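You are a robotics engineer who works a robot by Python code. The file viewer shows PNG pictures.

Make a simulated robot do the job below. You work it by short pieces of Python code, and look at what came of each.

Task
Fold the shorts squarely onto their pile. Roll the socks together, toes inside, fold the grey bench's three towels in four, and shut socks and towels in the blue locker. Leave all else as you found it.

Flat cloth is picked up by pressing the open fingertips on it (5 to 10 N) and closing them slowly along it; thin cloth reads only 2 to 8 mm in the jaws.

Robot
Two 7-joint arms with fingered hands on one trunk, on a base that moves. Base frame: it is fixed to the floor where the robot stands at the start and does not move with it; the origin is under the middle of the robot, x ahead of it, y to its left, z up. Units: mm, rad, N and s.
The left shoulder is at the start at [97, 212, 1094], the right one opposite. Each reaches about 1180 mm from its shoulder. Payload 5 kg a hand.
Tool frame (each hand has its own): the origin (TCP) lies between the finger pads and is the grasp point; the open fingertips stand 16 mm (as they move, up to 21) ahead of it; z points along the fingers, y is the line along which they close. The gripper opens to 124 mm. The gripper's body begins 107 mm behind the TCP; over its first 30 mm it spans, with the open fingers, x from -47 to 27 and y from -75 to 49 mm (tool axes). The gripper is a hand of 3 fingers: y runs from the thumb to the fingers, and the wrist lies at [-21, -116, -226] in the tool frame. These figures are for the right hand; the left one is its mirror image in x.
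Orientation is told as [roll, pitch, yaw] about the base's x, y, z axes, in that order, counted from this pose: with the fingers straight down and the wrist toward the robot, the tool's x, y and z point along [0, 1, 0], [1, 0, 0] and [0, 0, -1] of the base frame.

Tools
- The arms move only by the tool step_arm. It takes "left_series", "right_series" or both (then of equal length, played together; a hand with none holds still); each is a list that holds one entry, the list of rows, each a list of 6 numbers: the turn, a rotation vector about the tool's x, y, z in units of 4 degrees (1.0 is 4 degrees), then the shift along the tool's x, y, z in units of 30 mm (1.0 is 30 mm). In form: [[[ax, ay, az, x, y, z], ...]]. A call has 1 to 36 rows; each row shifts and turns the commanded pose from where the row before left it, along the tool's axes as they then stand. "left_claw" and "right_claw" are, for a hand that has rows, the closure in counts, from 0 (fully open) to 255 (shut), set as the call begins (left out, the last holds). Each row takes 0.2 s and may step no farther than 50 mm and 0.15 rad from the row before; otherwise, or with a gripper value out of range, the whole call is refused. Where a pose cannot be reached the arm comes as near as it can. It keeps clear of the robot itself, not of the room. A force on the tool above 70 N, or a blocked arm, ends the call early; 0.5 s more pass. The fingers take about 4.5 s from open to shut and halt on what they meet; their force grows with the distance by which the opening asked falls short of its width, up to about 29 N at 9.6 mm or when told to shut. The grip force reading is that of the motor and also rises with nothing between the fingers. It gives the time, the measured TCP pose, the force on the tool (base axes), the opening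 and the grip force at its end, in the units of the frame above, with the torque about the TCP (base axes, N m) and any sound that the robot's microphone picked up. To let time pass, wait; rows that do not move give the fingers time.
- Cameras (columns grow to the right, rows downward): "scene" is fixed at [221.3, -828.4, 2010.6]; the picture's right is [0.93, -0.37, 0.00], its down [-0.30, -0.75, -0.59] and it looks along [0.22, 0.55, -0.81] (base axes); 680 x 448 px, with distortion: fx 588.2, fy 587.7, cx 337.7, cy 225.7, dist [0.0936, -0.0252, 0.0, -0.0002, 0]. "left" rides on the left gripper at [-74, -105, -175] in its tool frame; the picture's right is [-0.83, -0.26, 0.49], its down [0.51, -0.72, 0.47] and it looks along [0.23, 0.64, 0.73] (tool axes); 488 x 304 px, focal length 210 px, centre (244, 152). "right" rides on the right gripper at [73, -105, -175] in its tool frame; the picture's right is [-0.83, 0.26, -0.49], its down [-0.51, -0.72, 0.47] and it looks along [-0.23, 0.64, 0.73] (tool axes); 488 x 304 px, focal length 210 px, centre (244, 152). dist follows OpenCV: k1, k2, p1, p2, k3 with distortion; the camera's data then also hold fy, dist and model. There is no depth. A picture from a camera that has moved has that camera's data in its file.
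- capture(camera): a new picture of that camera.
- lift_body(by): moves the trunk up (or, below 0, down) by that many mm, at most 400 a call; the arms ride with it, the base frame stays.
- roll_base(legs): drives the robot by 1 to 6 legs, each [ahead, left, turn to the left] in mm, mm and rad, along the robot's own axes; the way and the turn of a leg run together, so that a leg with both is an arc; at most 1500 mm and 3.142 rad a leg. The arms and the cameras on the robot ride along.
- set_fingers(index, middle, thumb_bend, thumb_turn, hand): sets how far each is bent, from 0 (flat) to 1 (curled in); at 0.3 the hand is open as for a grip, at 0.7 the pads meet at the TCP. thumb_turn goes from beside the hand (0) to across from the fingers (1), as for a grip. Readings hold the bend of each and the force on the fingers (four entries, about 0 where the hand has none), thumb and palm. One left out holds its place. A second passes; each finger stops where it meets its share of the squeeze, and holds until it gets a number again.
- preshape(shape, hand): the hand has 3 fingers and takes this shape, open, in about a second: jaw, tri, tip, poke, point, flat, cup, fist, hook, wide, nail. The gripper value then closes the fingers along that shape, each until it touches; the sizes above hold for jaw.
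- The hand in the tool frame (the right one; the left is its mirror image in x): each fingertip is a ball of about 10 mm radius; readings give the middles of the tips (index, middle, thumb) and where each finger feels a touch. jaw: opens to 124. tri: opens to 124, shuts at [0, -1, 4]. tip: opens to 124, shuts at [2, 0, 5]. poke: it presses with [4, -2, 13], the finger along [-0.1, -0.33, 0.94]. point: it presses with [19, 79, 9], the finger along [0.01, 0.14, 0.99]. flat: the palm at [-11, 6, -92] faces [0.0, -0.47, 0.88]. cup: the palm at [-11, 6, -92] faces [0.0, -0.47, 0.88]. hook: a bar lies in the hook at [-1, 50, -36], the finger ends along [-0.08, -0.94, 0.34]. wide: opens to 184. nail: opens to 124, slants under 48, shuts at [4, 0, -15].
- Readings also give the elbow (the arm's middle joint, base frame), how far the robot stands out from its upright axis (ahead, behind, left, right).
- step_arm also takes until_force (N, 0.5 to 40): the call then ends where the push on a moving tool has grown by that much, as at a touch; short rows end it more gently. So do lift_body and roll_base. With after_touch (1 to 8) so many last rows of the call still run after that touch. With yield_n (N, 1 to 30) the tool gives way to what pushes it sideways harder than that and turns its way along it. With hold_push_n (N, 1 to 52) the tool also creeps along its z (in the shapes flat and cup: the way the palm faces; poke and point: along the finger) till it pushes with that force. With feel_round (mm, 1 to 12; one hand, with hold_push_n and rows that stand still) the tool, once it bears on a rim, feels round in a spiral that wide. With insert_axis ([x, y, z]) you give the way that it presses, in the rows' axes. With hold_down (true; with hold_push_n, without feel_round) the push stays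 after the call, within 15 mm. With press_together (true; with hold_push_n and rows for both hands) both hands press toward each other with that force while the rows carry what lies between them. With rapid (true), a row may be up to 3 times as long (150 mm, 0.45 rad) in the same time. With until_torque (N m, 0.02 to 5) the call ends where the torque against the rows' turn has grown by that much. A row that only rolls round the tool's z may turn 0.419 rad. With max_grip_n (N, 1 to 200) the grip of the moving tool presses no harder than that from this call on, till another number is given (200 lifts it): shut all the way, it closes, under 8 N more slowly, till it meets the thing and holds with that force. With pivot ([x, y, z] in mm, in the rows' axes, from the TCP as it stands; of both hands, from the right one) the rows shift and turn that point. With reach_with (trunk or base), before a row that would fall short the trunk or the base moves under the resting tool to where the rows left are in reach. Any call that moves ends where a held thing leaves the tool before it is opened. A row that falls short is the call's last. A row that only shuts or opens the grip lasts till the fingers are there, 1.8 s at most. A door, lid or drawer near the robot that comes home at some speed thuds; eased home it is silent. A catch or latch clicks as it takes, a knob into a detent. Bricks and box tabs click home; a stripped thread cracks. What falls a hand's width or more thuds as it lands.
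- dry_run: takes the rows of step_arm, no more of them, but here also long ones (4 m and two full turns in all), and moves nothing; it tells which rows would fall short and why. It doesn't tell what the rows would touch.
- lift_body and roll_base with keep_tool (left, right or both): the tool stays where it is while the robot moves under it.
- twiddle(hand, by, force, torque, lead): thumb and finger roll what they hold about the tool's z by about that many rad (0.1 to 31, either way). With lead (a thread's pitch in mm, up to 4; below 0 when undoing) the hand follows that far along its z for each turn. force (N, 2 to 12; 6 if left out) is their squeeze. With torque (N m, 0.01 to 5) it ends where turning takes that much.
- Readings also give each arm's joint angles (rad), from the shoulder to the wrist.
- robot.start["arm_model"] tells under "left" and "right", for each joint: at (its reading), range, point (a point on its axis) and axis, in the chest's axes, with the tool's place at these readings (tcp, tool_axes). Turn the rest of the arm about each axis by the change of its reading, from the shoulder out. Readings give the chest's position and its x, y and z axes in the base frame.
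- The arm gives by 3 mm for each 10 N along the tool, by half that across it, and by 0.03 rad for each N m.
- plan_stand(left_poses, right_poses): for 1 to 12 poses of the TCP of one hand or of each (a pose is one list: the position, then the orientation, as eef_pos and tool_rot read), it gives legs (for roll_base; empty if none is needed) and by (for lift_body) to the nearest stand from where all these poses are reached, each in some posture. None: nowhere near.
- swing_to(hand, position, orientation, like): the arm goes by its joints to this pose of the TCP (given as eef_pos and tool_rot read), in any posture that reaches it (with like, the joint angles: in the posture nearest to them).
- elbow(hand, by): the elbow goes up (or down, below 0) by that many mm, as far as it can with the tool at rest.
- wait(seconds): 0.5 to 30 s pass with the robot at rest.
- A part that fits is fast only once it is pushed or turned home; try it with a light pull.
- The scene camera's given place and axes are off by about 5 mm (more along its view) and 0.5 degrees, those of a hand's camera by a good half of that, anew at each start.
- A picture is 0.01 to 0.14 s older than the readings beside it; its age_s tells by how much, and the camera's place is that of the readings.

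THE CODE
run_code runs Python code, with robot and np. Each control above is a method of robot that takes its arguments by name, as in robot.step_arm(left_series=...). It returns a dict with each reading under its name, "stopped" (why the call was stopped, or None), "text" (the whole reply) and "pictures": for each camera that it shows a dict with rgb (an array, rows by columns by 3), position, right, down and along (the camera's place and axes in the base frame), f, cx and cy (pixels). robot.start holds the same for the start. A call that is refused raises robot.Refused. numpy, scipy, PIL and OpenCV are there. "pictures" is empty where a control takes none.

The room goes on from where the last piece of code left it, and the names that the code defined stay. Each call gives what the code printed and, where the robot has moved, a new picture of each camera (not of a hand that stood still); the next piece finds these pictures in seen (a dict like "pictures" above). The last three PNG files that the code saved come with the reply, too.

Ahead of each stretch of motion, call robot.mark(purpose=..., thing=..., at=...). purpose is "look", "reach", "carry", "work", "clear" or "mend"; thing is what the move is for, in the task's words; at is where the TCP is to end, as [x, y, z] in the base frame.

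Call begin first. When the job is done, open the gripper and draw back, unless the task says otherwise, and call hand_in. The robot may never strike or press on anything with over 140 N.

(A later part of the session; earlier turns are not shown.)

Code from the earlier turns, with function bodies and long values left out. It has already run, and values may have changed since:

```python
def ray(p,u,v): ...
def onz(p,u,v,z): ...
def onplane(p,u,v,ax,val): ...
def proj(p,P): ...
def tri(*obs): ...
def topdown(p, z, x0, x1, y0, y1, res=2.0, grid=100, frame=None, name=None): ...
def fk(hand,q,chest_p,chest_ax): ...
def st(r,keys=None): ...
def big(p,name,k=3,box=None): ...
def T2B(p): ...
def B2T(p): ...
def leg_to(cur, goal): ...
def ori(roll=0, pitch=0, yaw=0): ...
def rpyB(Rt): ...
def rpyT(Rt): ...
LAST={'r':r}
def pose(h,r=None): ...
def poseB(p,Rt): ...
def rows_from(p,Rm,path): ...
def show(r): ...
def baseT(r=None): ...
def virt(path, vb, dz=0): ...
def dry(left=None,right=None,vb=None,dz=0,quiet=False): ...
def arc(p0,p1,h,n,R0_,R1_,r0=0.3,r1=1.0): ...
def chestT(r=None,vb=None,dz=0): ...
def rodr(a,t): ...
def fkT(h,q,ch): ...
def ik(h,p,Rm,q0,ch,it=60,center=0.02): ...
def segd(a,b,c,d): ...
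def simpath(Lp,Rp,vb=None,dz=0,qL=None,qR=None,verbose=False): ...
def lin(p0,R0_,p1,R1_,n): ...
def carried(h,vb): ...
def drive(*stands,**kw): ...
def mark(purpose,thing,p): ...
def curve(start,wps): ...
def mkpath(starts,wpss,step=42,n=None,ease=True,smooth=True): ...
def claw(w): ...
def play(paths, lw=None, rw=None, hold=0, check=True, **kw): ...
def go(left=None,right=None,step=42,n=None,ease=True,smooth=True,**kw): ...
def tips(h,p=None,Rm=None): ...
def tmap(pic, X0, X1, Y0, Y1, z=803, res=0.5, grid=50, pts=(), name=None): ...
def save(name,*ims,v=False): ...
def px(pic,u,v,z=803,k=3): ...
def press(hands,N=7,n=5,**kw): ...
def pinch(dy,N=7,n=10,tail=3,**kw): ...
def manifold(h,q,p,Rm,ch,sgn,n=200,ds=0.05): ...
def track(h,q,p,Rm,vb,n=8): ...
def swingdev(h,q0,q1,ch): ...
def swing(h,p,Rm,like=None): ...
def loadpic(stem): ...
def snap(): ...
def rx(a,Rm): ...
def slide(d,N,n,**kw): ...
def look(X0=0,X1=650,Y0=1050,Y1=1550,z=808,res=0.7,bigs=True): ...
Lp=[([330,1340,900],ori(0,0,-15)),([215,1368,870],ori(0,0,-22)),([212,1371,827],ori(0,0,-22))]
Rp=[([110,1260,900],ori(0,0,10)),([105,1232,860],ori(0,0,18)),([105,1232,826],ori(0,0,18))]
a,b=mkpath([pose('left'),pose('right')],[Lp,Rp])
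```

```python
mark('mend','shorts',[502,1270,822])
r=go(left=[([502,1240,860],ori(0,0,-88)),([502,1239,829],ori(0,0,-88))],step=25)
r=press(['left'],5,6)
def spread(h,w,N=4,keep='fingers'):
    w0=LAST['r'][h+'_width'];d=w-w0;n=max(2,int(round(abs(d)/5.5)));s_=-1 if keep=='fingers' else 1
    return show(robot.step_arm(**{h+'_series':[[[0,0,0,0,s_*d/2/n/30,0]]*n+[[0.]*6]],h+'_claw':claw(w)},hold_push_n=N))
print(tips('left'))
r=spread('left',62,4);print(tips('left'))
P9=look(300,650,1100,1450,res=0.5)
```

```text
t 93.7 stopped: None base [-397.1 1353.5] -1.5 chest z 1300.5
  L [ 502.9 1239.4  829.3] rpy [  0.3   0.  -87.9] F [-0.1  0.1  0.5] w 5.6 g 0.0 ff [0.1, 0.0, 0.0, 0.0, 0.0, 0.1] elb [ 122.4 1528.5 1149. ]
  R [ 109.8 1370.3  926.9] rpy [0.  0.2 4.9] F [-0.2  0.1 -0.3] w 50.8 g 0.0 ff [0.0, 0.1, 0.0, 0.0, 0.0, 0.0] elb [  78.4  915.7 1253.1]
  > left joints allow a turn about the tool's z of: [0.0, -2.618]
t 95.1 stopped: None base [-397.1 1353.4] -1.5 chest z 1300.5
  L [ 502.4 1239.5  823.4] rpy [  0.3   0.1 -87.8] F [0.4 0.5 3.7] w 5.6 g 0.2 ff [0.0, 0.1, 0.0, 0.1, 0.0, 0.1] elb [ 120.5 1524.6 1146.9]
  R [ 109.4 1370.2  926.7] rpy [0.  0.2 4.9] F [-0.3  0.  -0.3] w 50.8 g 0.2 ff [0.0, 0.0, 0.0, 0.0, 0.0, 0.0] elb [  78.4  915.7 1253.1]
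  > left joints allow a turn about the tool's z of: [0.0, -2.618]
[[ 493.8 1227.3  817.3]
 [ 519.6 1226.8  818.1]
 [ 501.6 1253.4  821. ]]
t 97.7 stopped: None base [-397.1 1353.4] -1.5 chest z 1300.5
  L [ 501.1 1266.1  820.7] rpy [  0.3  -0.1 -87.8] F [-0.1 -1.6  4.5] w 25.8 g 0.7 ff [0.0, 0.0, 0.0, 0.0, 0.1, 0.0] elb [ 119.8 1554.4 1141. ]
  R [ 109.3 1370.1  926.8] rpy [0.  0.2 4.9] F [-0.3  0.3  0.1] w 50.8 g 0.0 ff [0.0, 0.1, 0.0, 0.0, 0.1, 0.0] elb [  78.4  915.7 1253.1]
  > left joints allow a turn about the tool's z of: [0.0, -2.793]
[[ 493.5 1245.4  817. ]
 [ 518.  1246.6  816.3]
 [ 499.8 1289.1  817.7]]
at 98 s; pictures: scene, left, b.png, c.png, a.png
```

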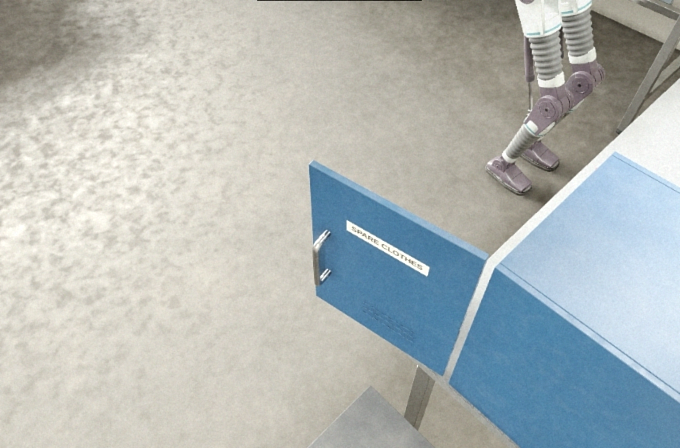

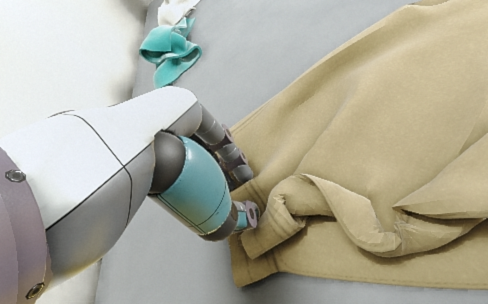

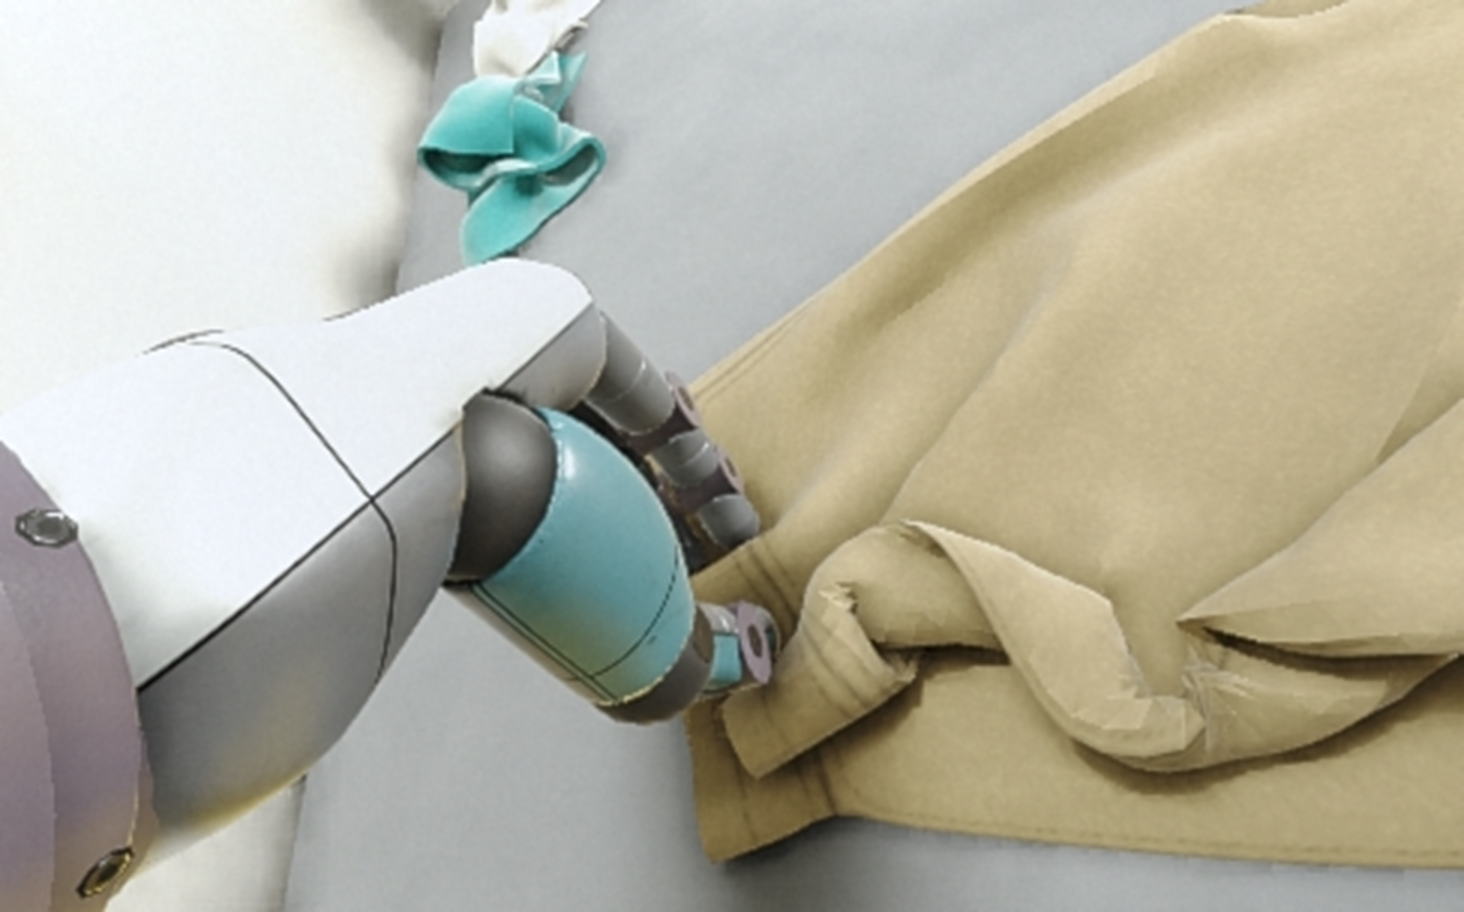

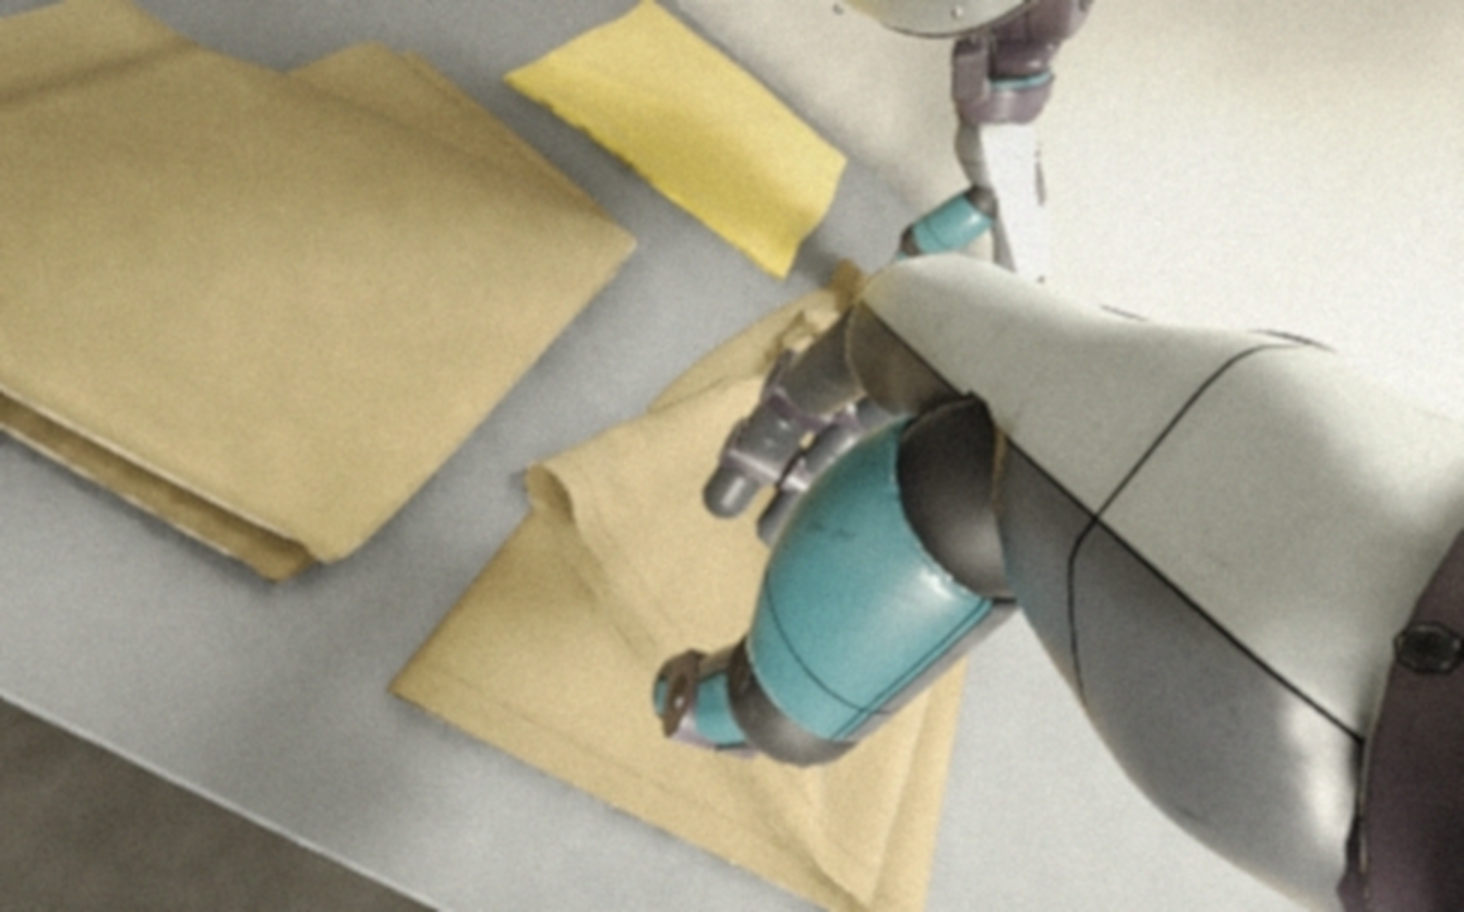

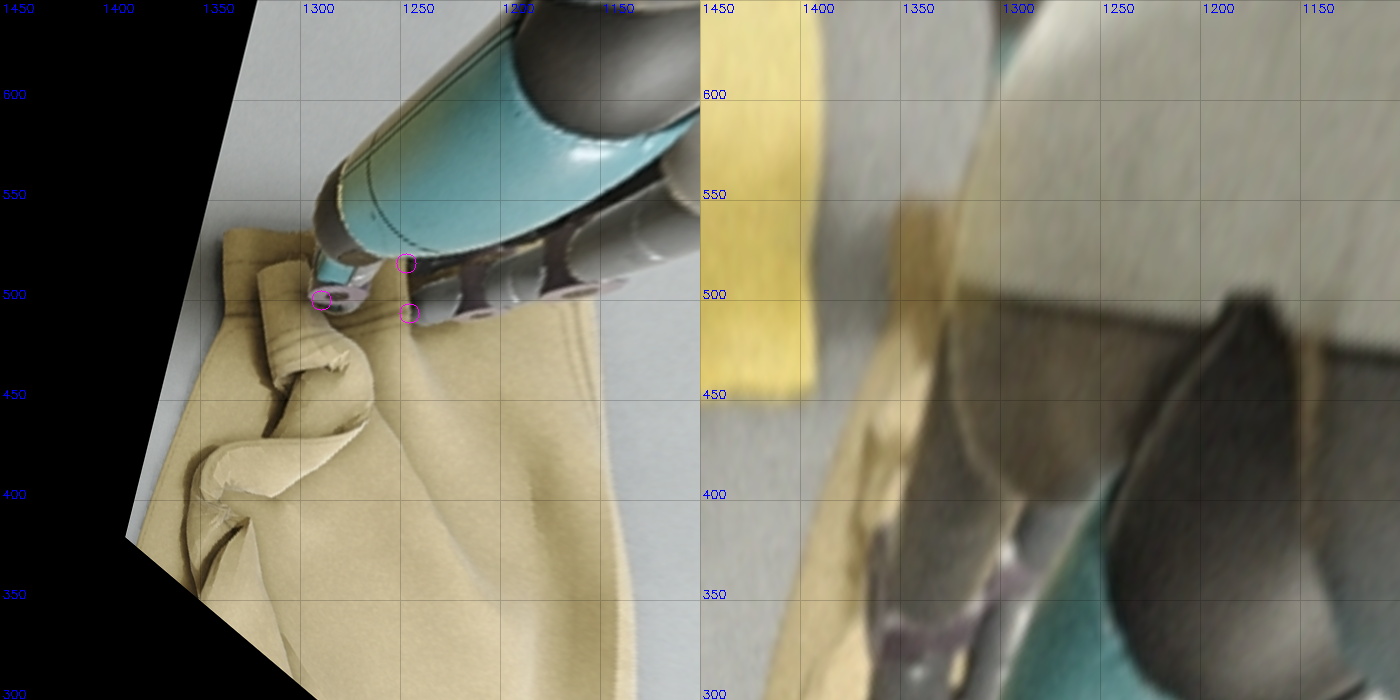

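```python
r=show(robot.step_arm(left_series=[[[0,0,0,0,-1.8/30,0]]*12+[[0.]*6]*2],left_claw=claw(90),hold_push_n=2.5));print(tips('left'))
P9=look(300,650,1100,1450,res=0.5)
```

```text
t 101.0 stopped: None base [-397.1 1353.4] -1.5 chest z 1300.5
  L [ 500.6 1289.6  821.3] rpy [  0.3   0.  -87.8] F [-0.1 -1.1  3.5] w 45.6 g 0.7 ff [0.1, 0.0, 0.1, 0.0, 0.0, 0.1] elb [ 119.3 1578.5 1137.9]
  R [ 109.4 1370.1  926.9] rpy [0.  0.2 4.9] F [-0.3  0.  -0.1] w 50.8 g 0.0 ff [0.0, 0.0, 0.0, 0.0, 0.1, 0.1] elb [  78.4  915.7 1253.1]
  > left joints allow a turn about the tool's z of: [0.175, -2.793]
[[ 493.8 1255.3  816.4]
 [ 517.9 1255.6  817.2]
 [ 499.1 1321.8  817.7]]
at 101 s; pictures: scene, left, b.png, c.png, a.png
```

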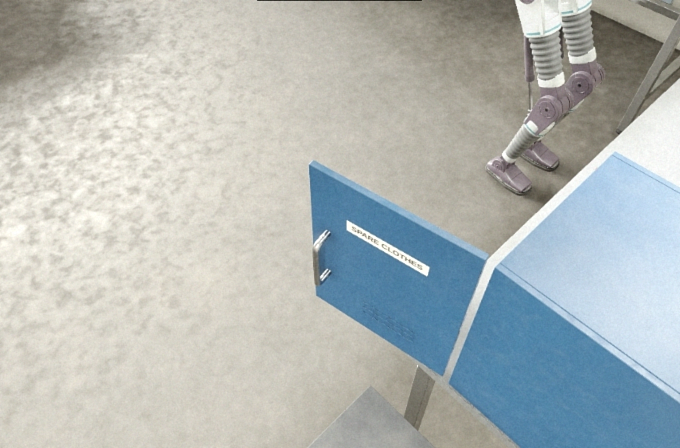

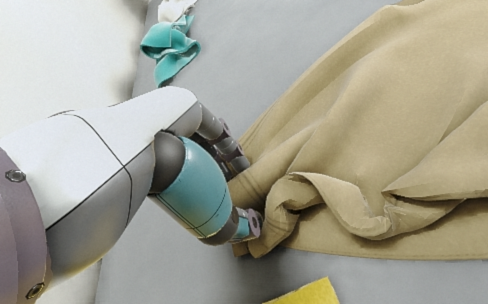

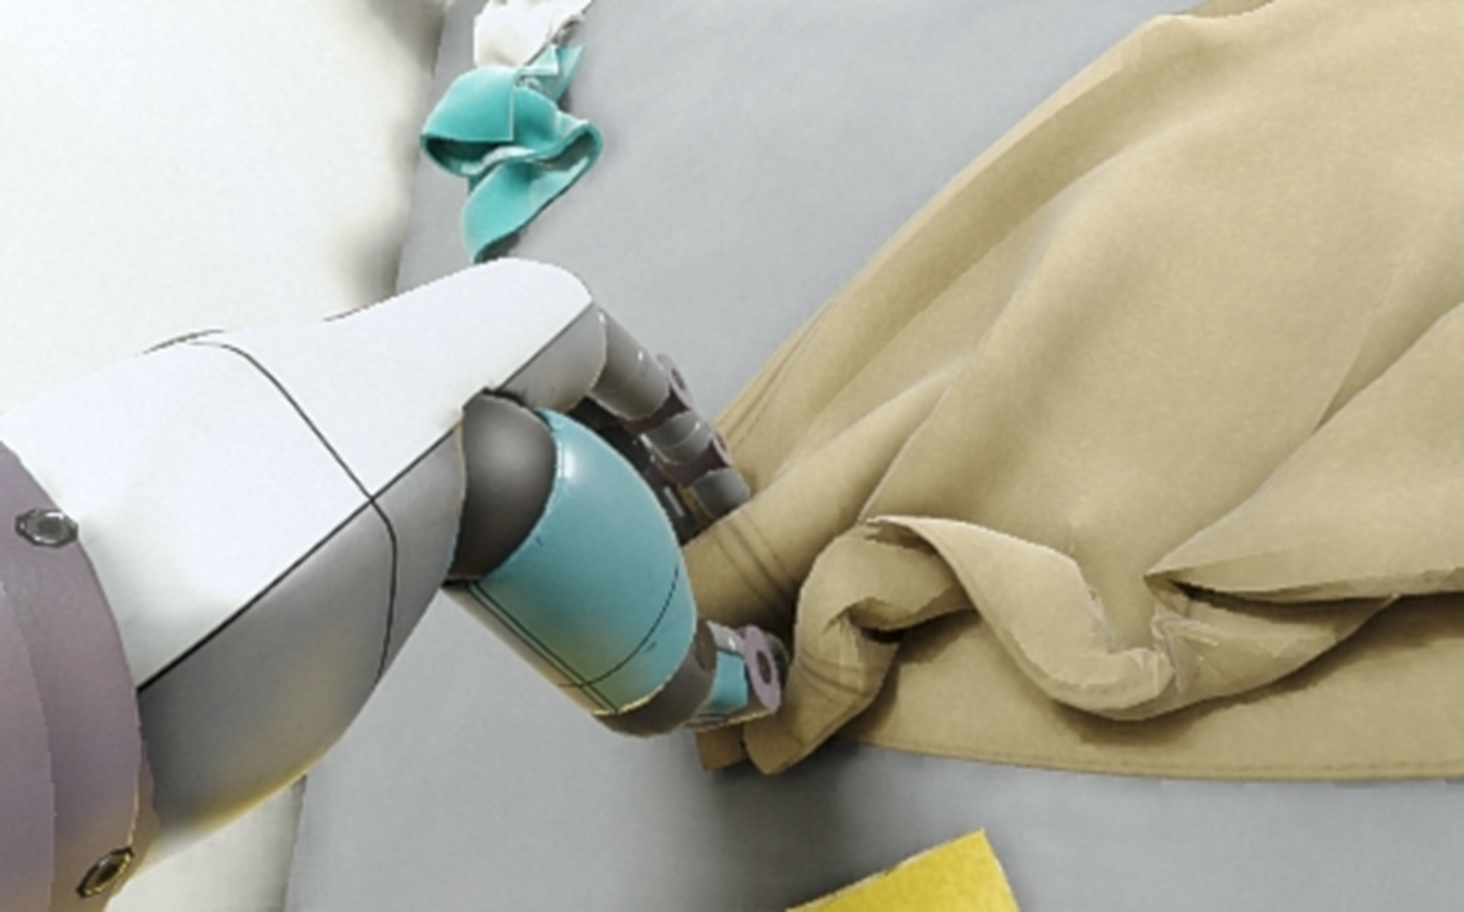

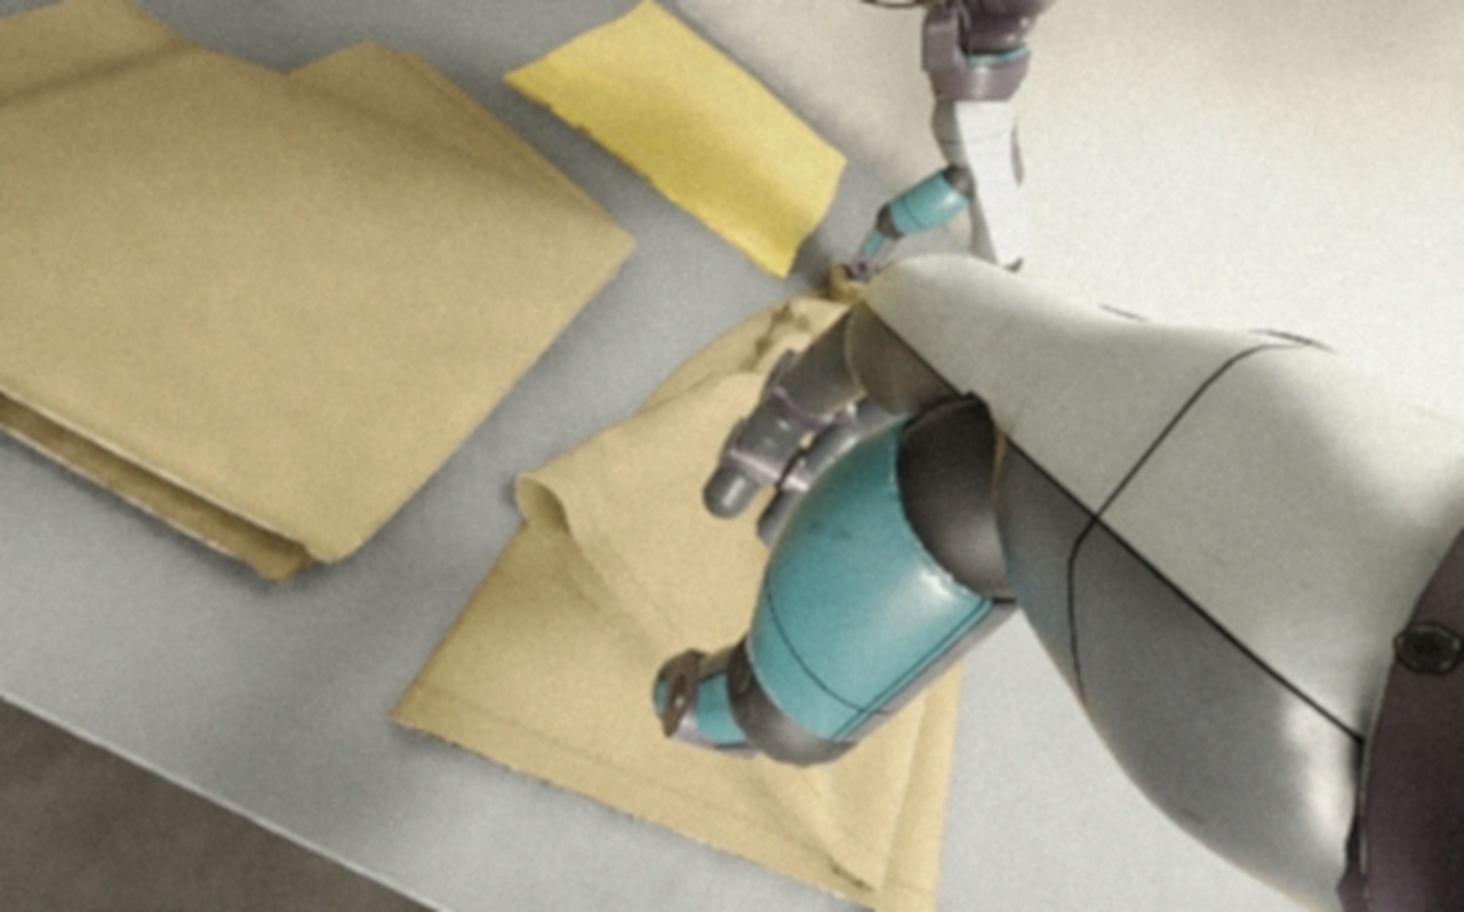

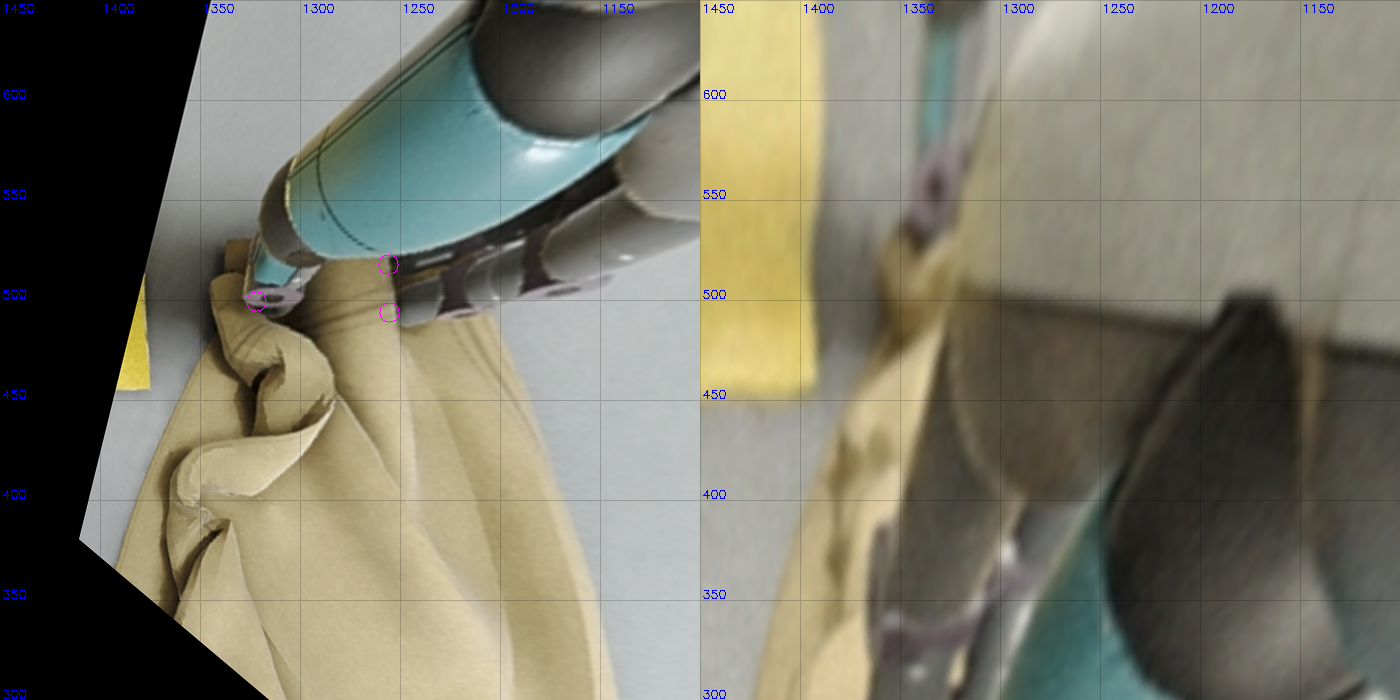

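```python
r=show(robot.step_arm(left_series=[[[0.]*6]*6+[[0,0,0,0,-1/30,0]]*8+[[0.]*6]*3],left_claw=0));print(tips('left'))
P9=look(300,650,1100,1450,res=0.5)
```

```text
t 109.7 stopped: None base [-397.1 1353.4] -1.5 chest z 1300.5
  L [ 499.9 1296.6  820.6] rpy [  0.3  -0.3 -87.8] F [ 0.2 -1.1  2.9] w 114.0 g 0.0 ff [0.1, 0.0, 0.0, 0.0, 0.0, 0.0] elb [ 118.1 1586.6 1136. ]
  R [ 109.4 1370.1  926.7] rpy [0.  0.2 4.9] F [-0.1  0.2 -0.3] w 50.8 g 0.0 ff [0.0, 0.0, 0.0, 0.0, 0.0, 0.1] elb [  78.4  915.7 1253.1]
  > left joints allow a turn about the tool's z of: [0.175, -2.967]
[[ 494.4 1236.   814.5]
 [ 517.5 1226.3  816.2]
 [ 497.4 1368.7  818. ]]
at 111 s; pictures: scene, left, b.png, c.png, a.png
```

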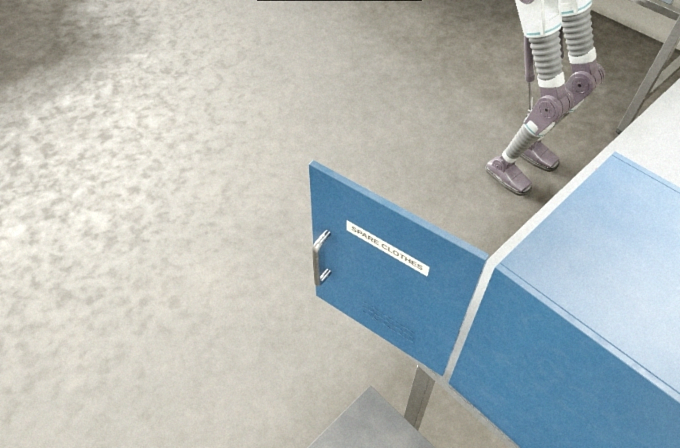

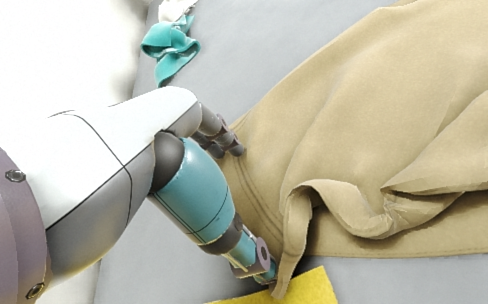

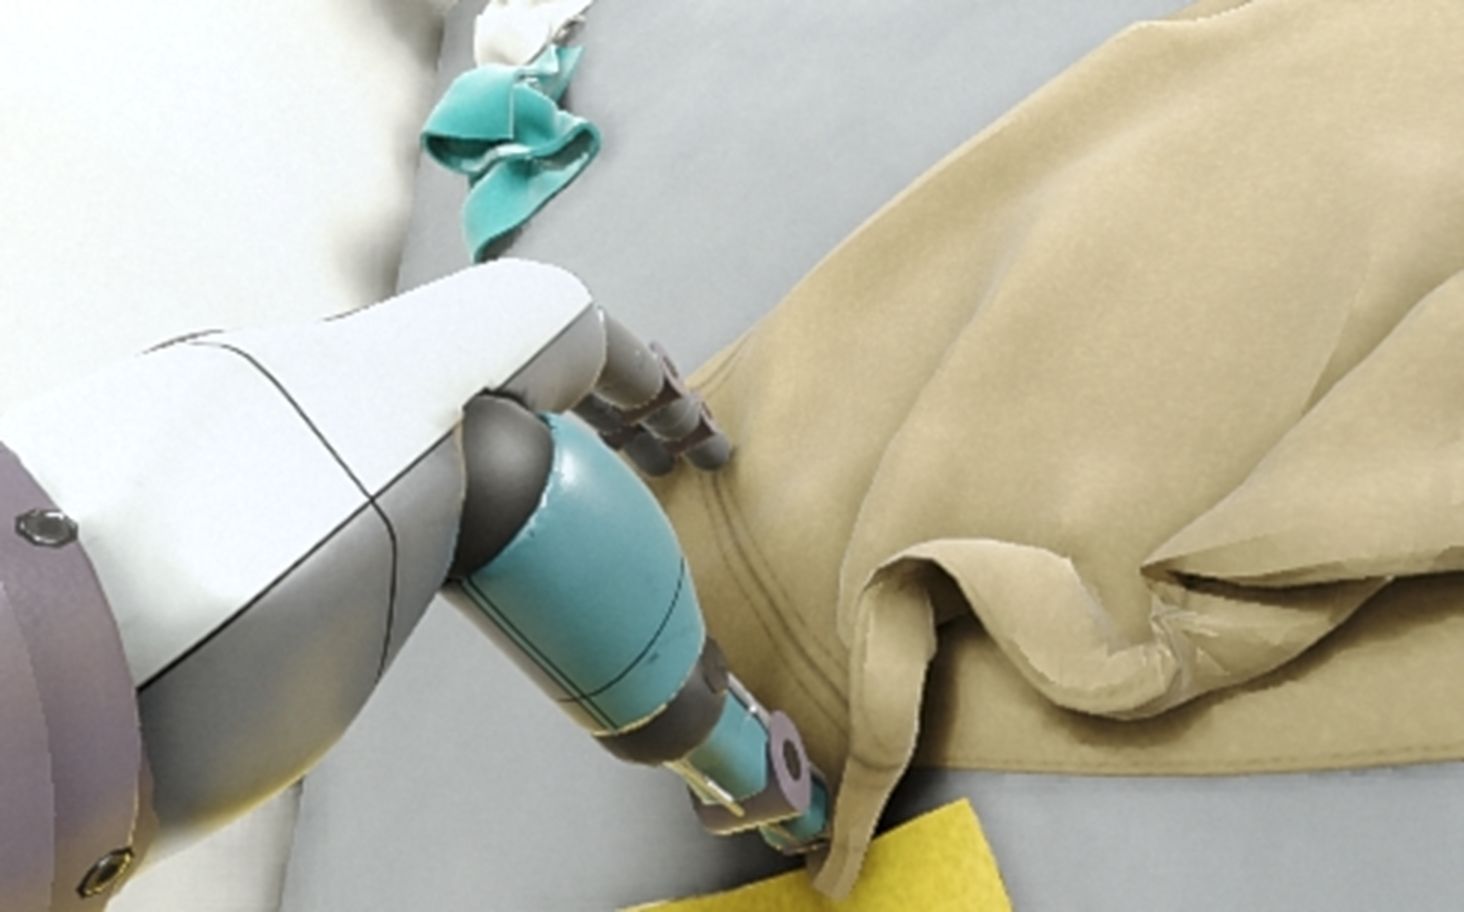

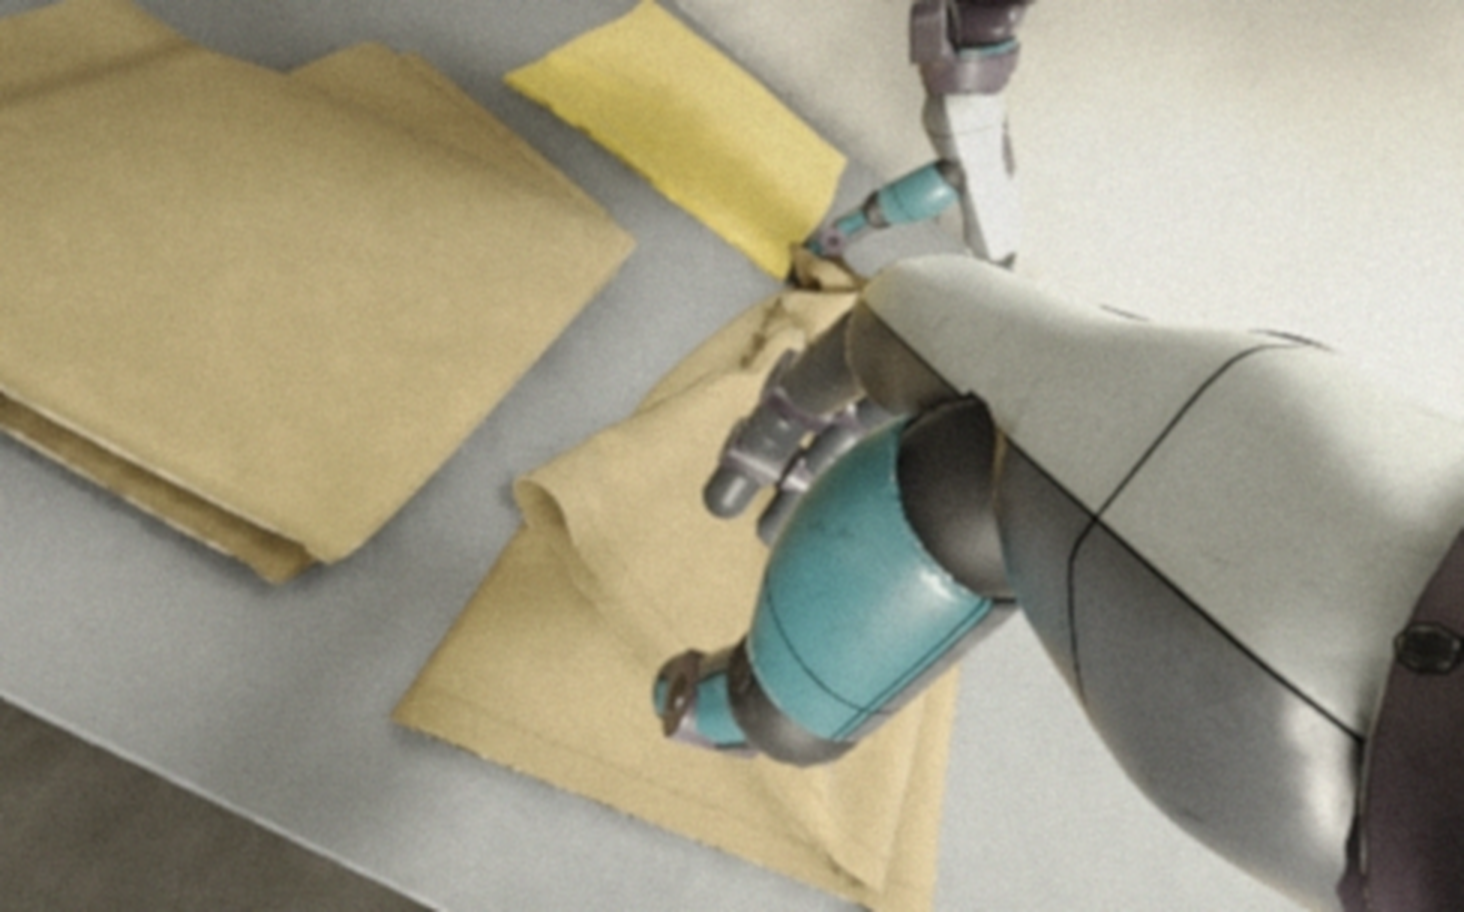

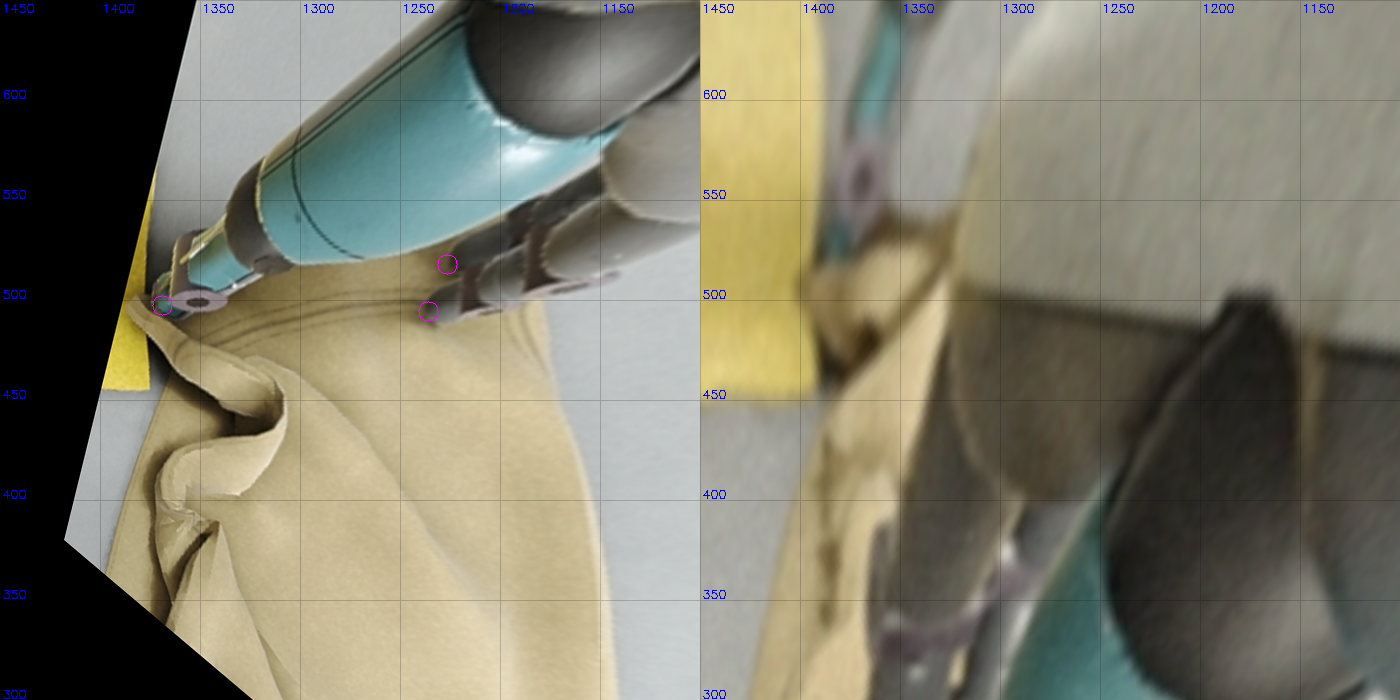

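```python
r=press(['left'],6,4,hold_down=True)
mark('mend','shorts',[175,1442,822])
r=go(right=[([165,1435,875],ori(0,0,-15)),([174,1442,822.5],ori(0,0,-20))],step=30)
r=show(robot.step_arm(right_series=[[[0.]*6]*11],right_claw=255))
P9=look(0,450,1150,1550,res=0.55)
```

```text
t 113.8 stopped: None base [-397.2 1353.4] -1.5 chest z 1300.5
  L [ 499.7 1297.4  819.6] rpy [  0.3  -0.5 -87.8] F [-0.4  0.5  5.2] w 114.0 g 0.0 ff [0.0, 0.0, 0.1, 0.0, 0.0, 0.1] elb [ 117.7 1585.7 1135. ]
  R [ 109.1 1370.3  926.8] rpy [0.  0.2 4.9] F [-0.1  0.4 -0.4] w 50.8 g 0.0 ff [0.0, 0.0, 0.1, 0.1, 0.0, 0.0] elb [  78.4  915.7 1253.1]
  > left joints allow a turn about the tool's z of: [0.175, -2.967]
t 116.3 stopped: None base [-397.1 1353.4] -1.5 chest z 1300.6
  L [ 500.  1296.8  819.5] rpy [  0.3  -0.7 -87.8] F [-0.3  0.6  6.2] w 114.4 g 0.1 ff [0.0, 0.0, 0.0, 0.0, 0.0, 0.0] elb [ 117.7 1585.7 1135. ]
  R [ 174.4 1441.3  822.9] rpy [  0.   -0.1 -20.2] F [ 0.2  0.3 -0.3] w 50.8 g 0.0 ff [0.1, 0.0, 0.0, 0.0, 0.0, 0.0] elb [ 105.4 1036.5 1164.1]
  > right joints allow a turn about the tool's z of: [0.524, -1.92]
t 122.3 stopped: None base [-397.1 1353.4] -1.5 chest z 1300.6
  L [ 500.2 1296.9  818.9] rpy [  0.3  -0.6 -87.8] F [-0.4  0.4  5.5] w 113.2 g 0.0 ff [0.0, 0.0, 0.0, 0.1, 0.0, 0.0] elb [ 117.7 1585.7 1135. ]
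  R [ 175.4 1441.6  822.5] rpy [  0.   -0.1 -20.2] F [0.  0.6 0.3] w 0.0 g 29.2 ff [0.0, 0.0, 0.1, 0.1, 0.1, 0.0] elb [ 105.4 1036.5 1164.1]
  > right joints allow a turn about the tool's z of: [0.524, -1.92]
at 123 s; pictures: scene, right, b.png, c.png, a.png
```

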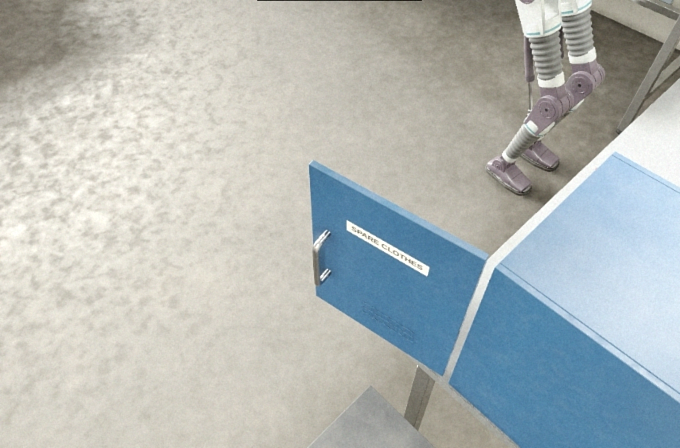

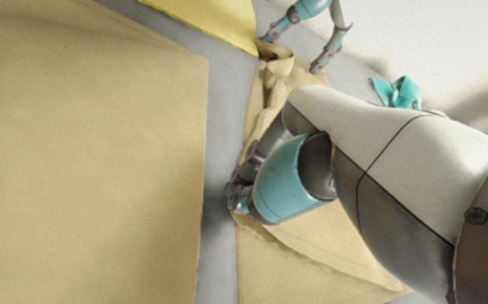

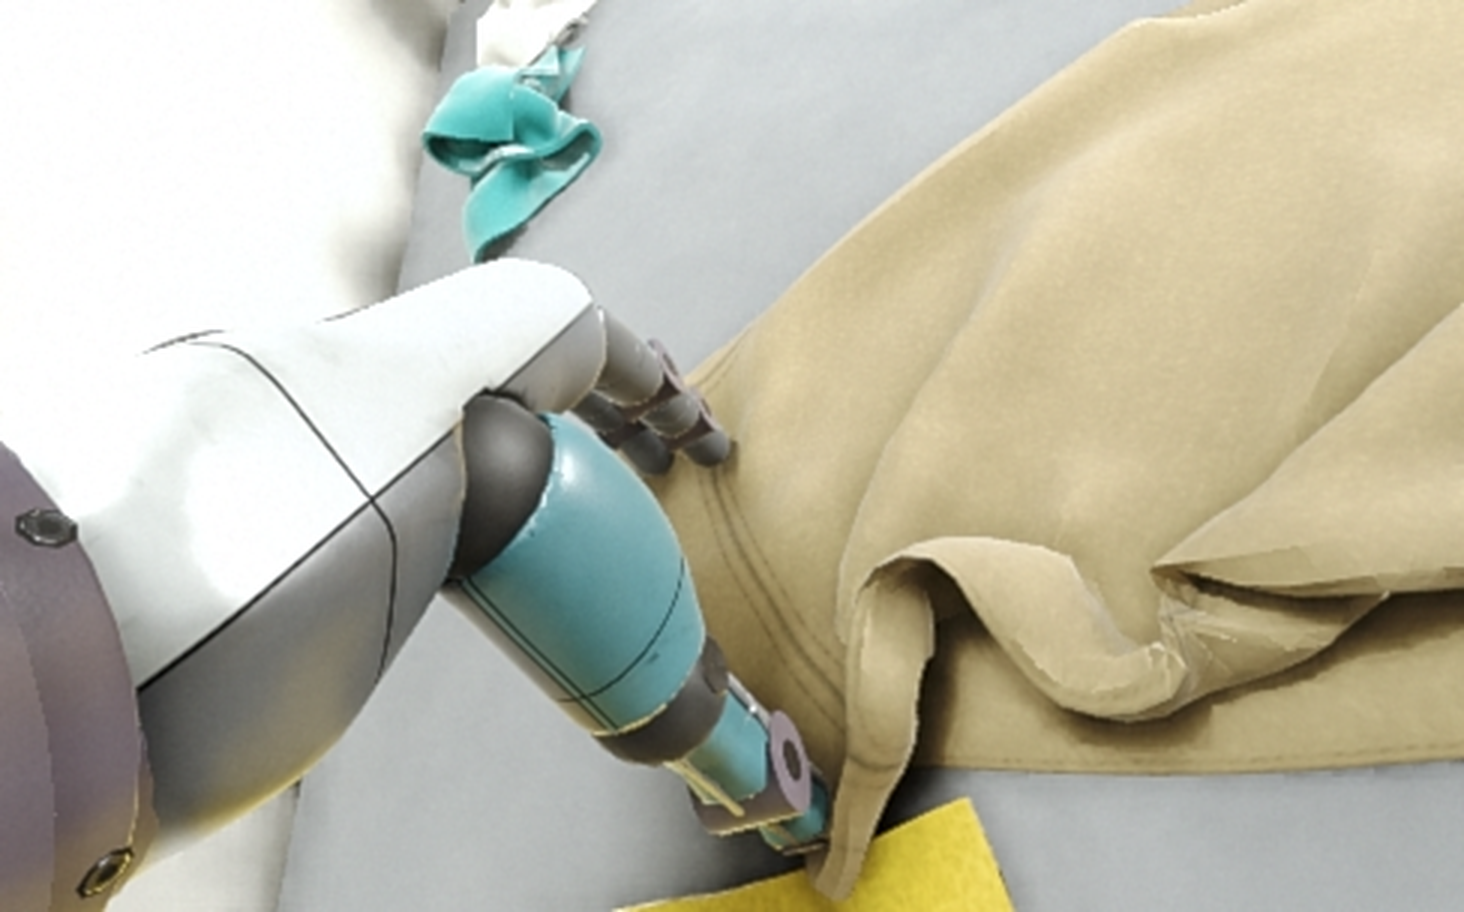

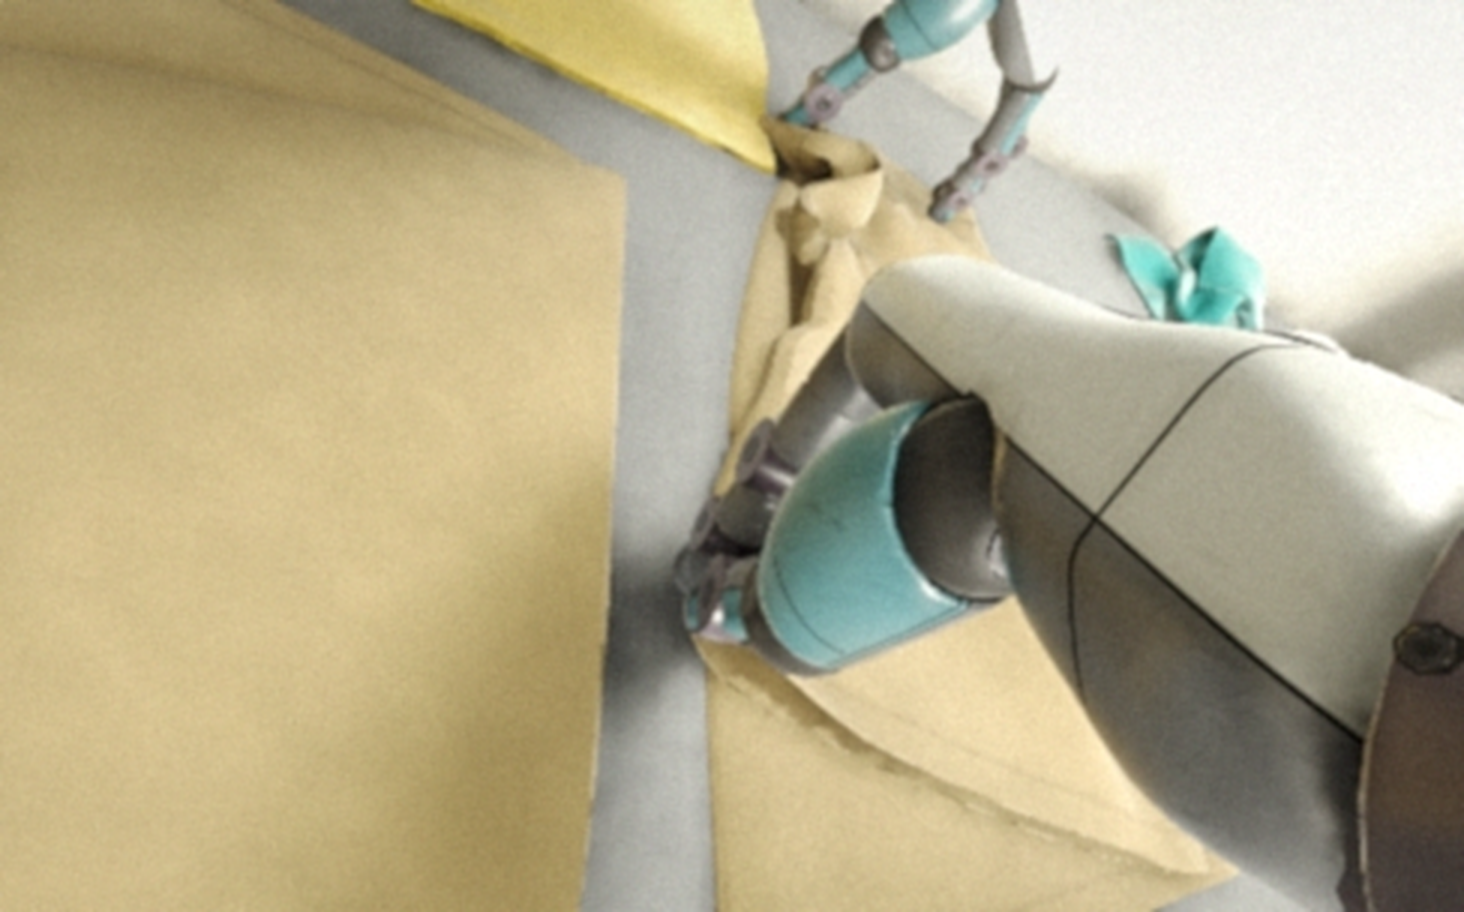

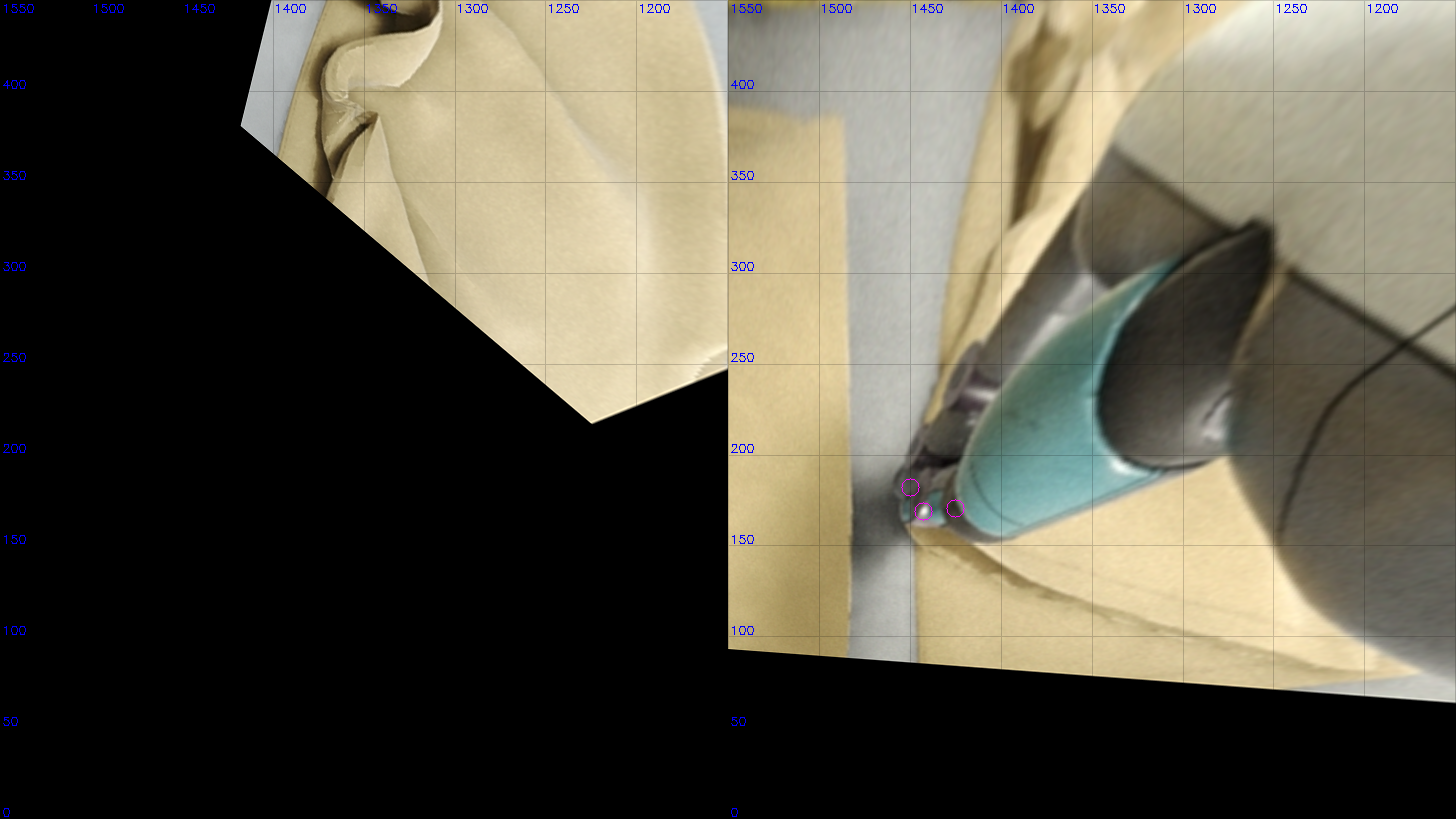

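```python
mark('mend','shorts',[65,1458,840])
r=go(right=[([150,1446,850],ori(0,0,-15)),([100,1455,856],ori(0,0,-6)),([68,1458,845],ori(0,0,0))],step=22)
P9=look(0,600,1100,1550,res=0.65)
```

```text
t 126.3 stopped: None base [-397.1 1353.4] -1.5 chest z 1300.8
  L [ 500.4 1296.6  819.2] rpy [  0.3  -0.7 -87.8] F [-0.2 -0.   6.3] w 114.0 g 0.1 ff [0.0, 0.0, 0.0, 0.0, 0.1, 0.0] elb [ 117.3 1584.8 1134.9]
  R [  68.  1457.6  845. ] rpy [-0.1 -0.2  0.3] F [ 1.  -0.5 -0.6] w 0.0 g 28.7 ff [0.0, 0.0, 0.1, 0.0, 0.0, 0.0] elb [ 109.8 1035.9 1178. ]
  > right joints allow a turn about the tool's z of: [1.047, -3.142]
at 127 s; pictures: scene, right, b.png, c.png, a.png
```

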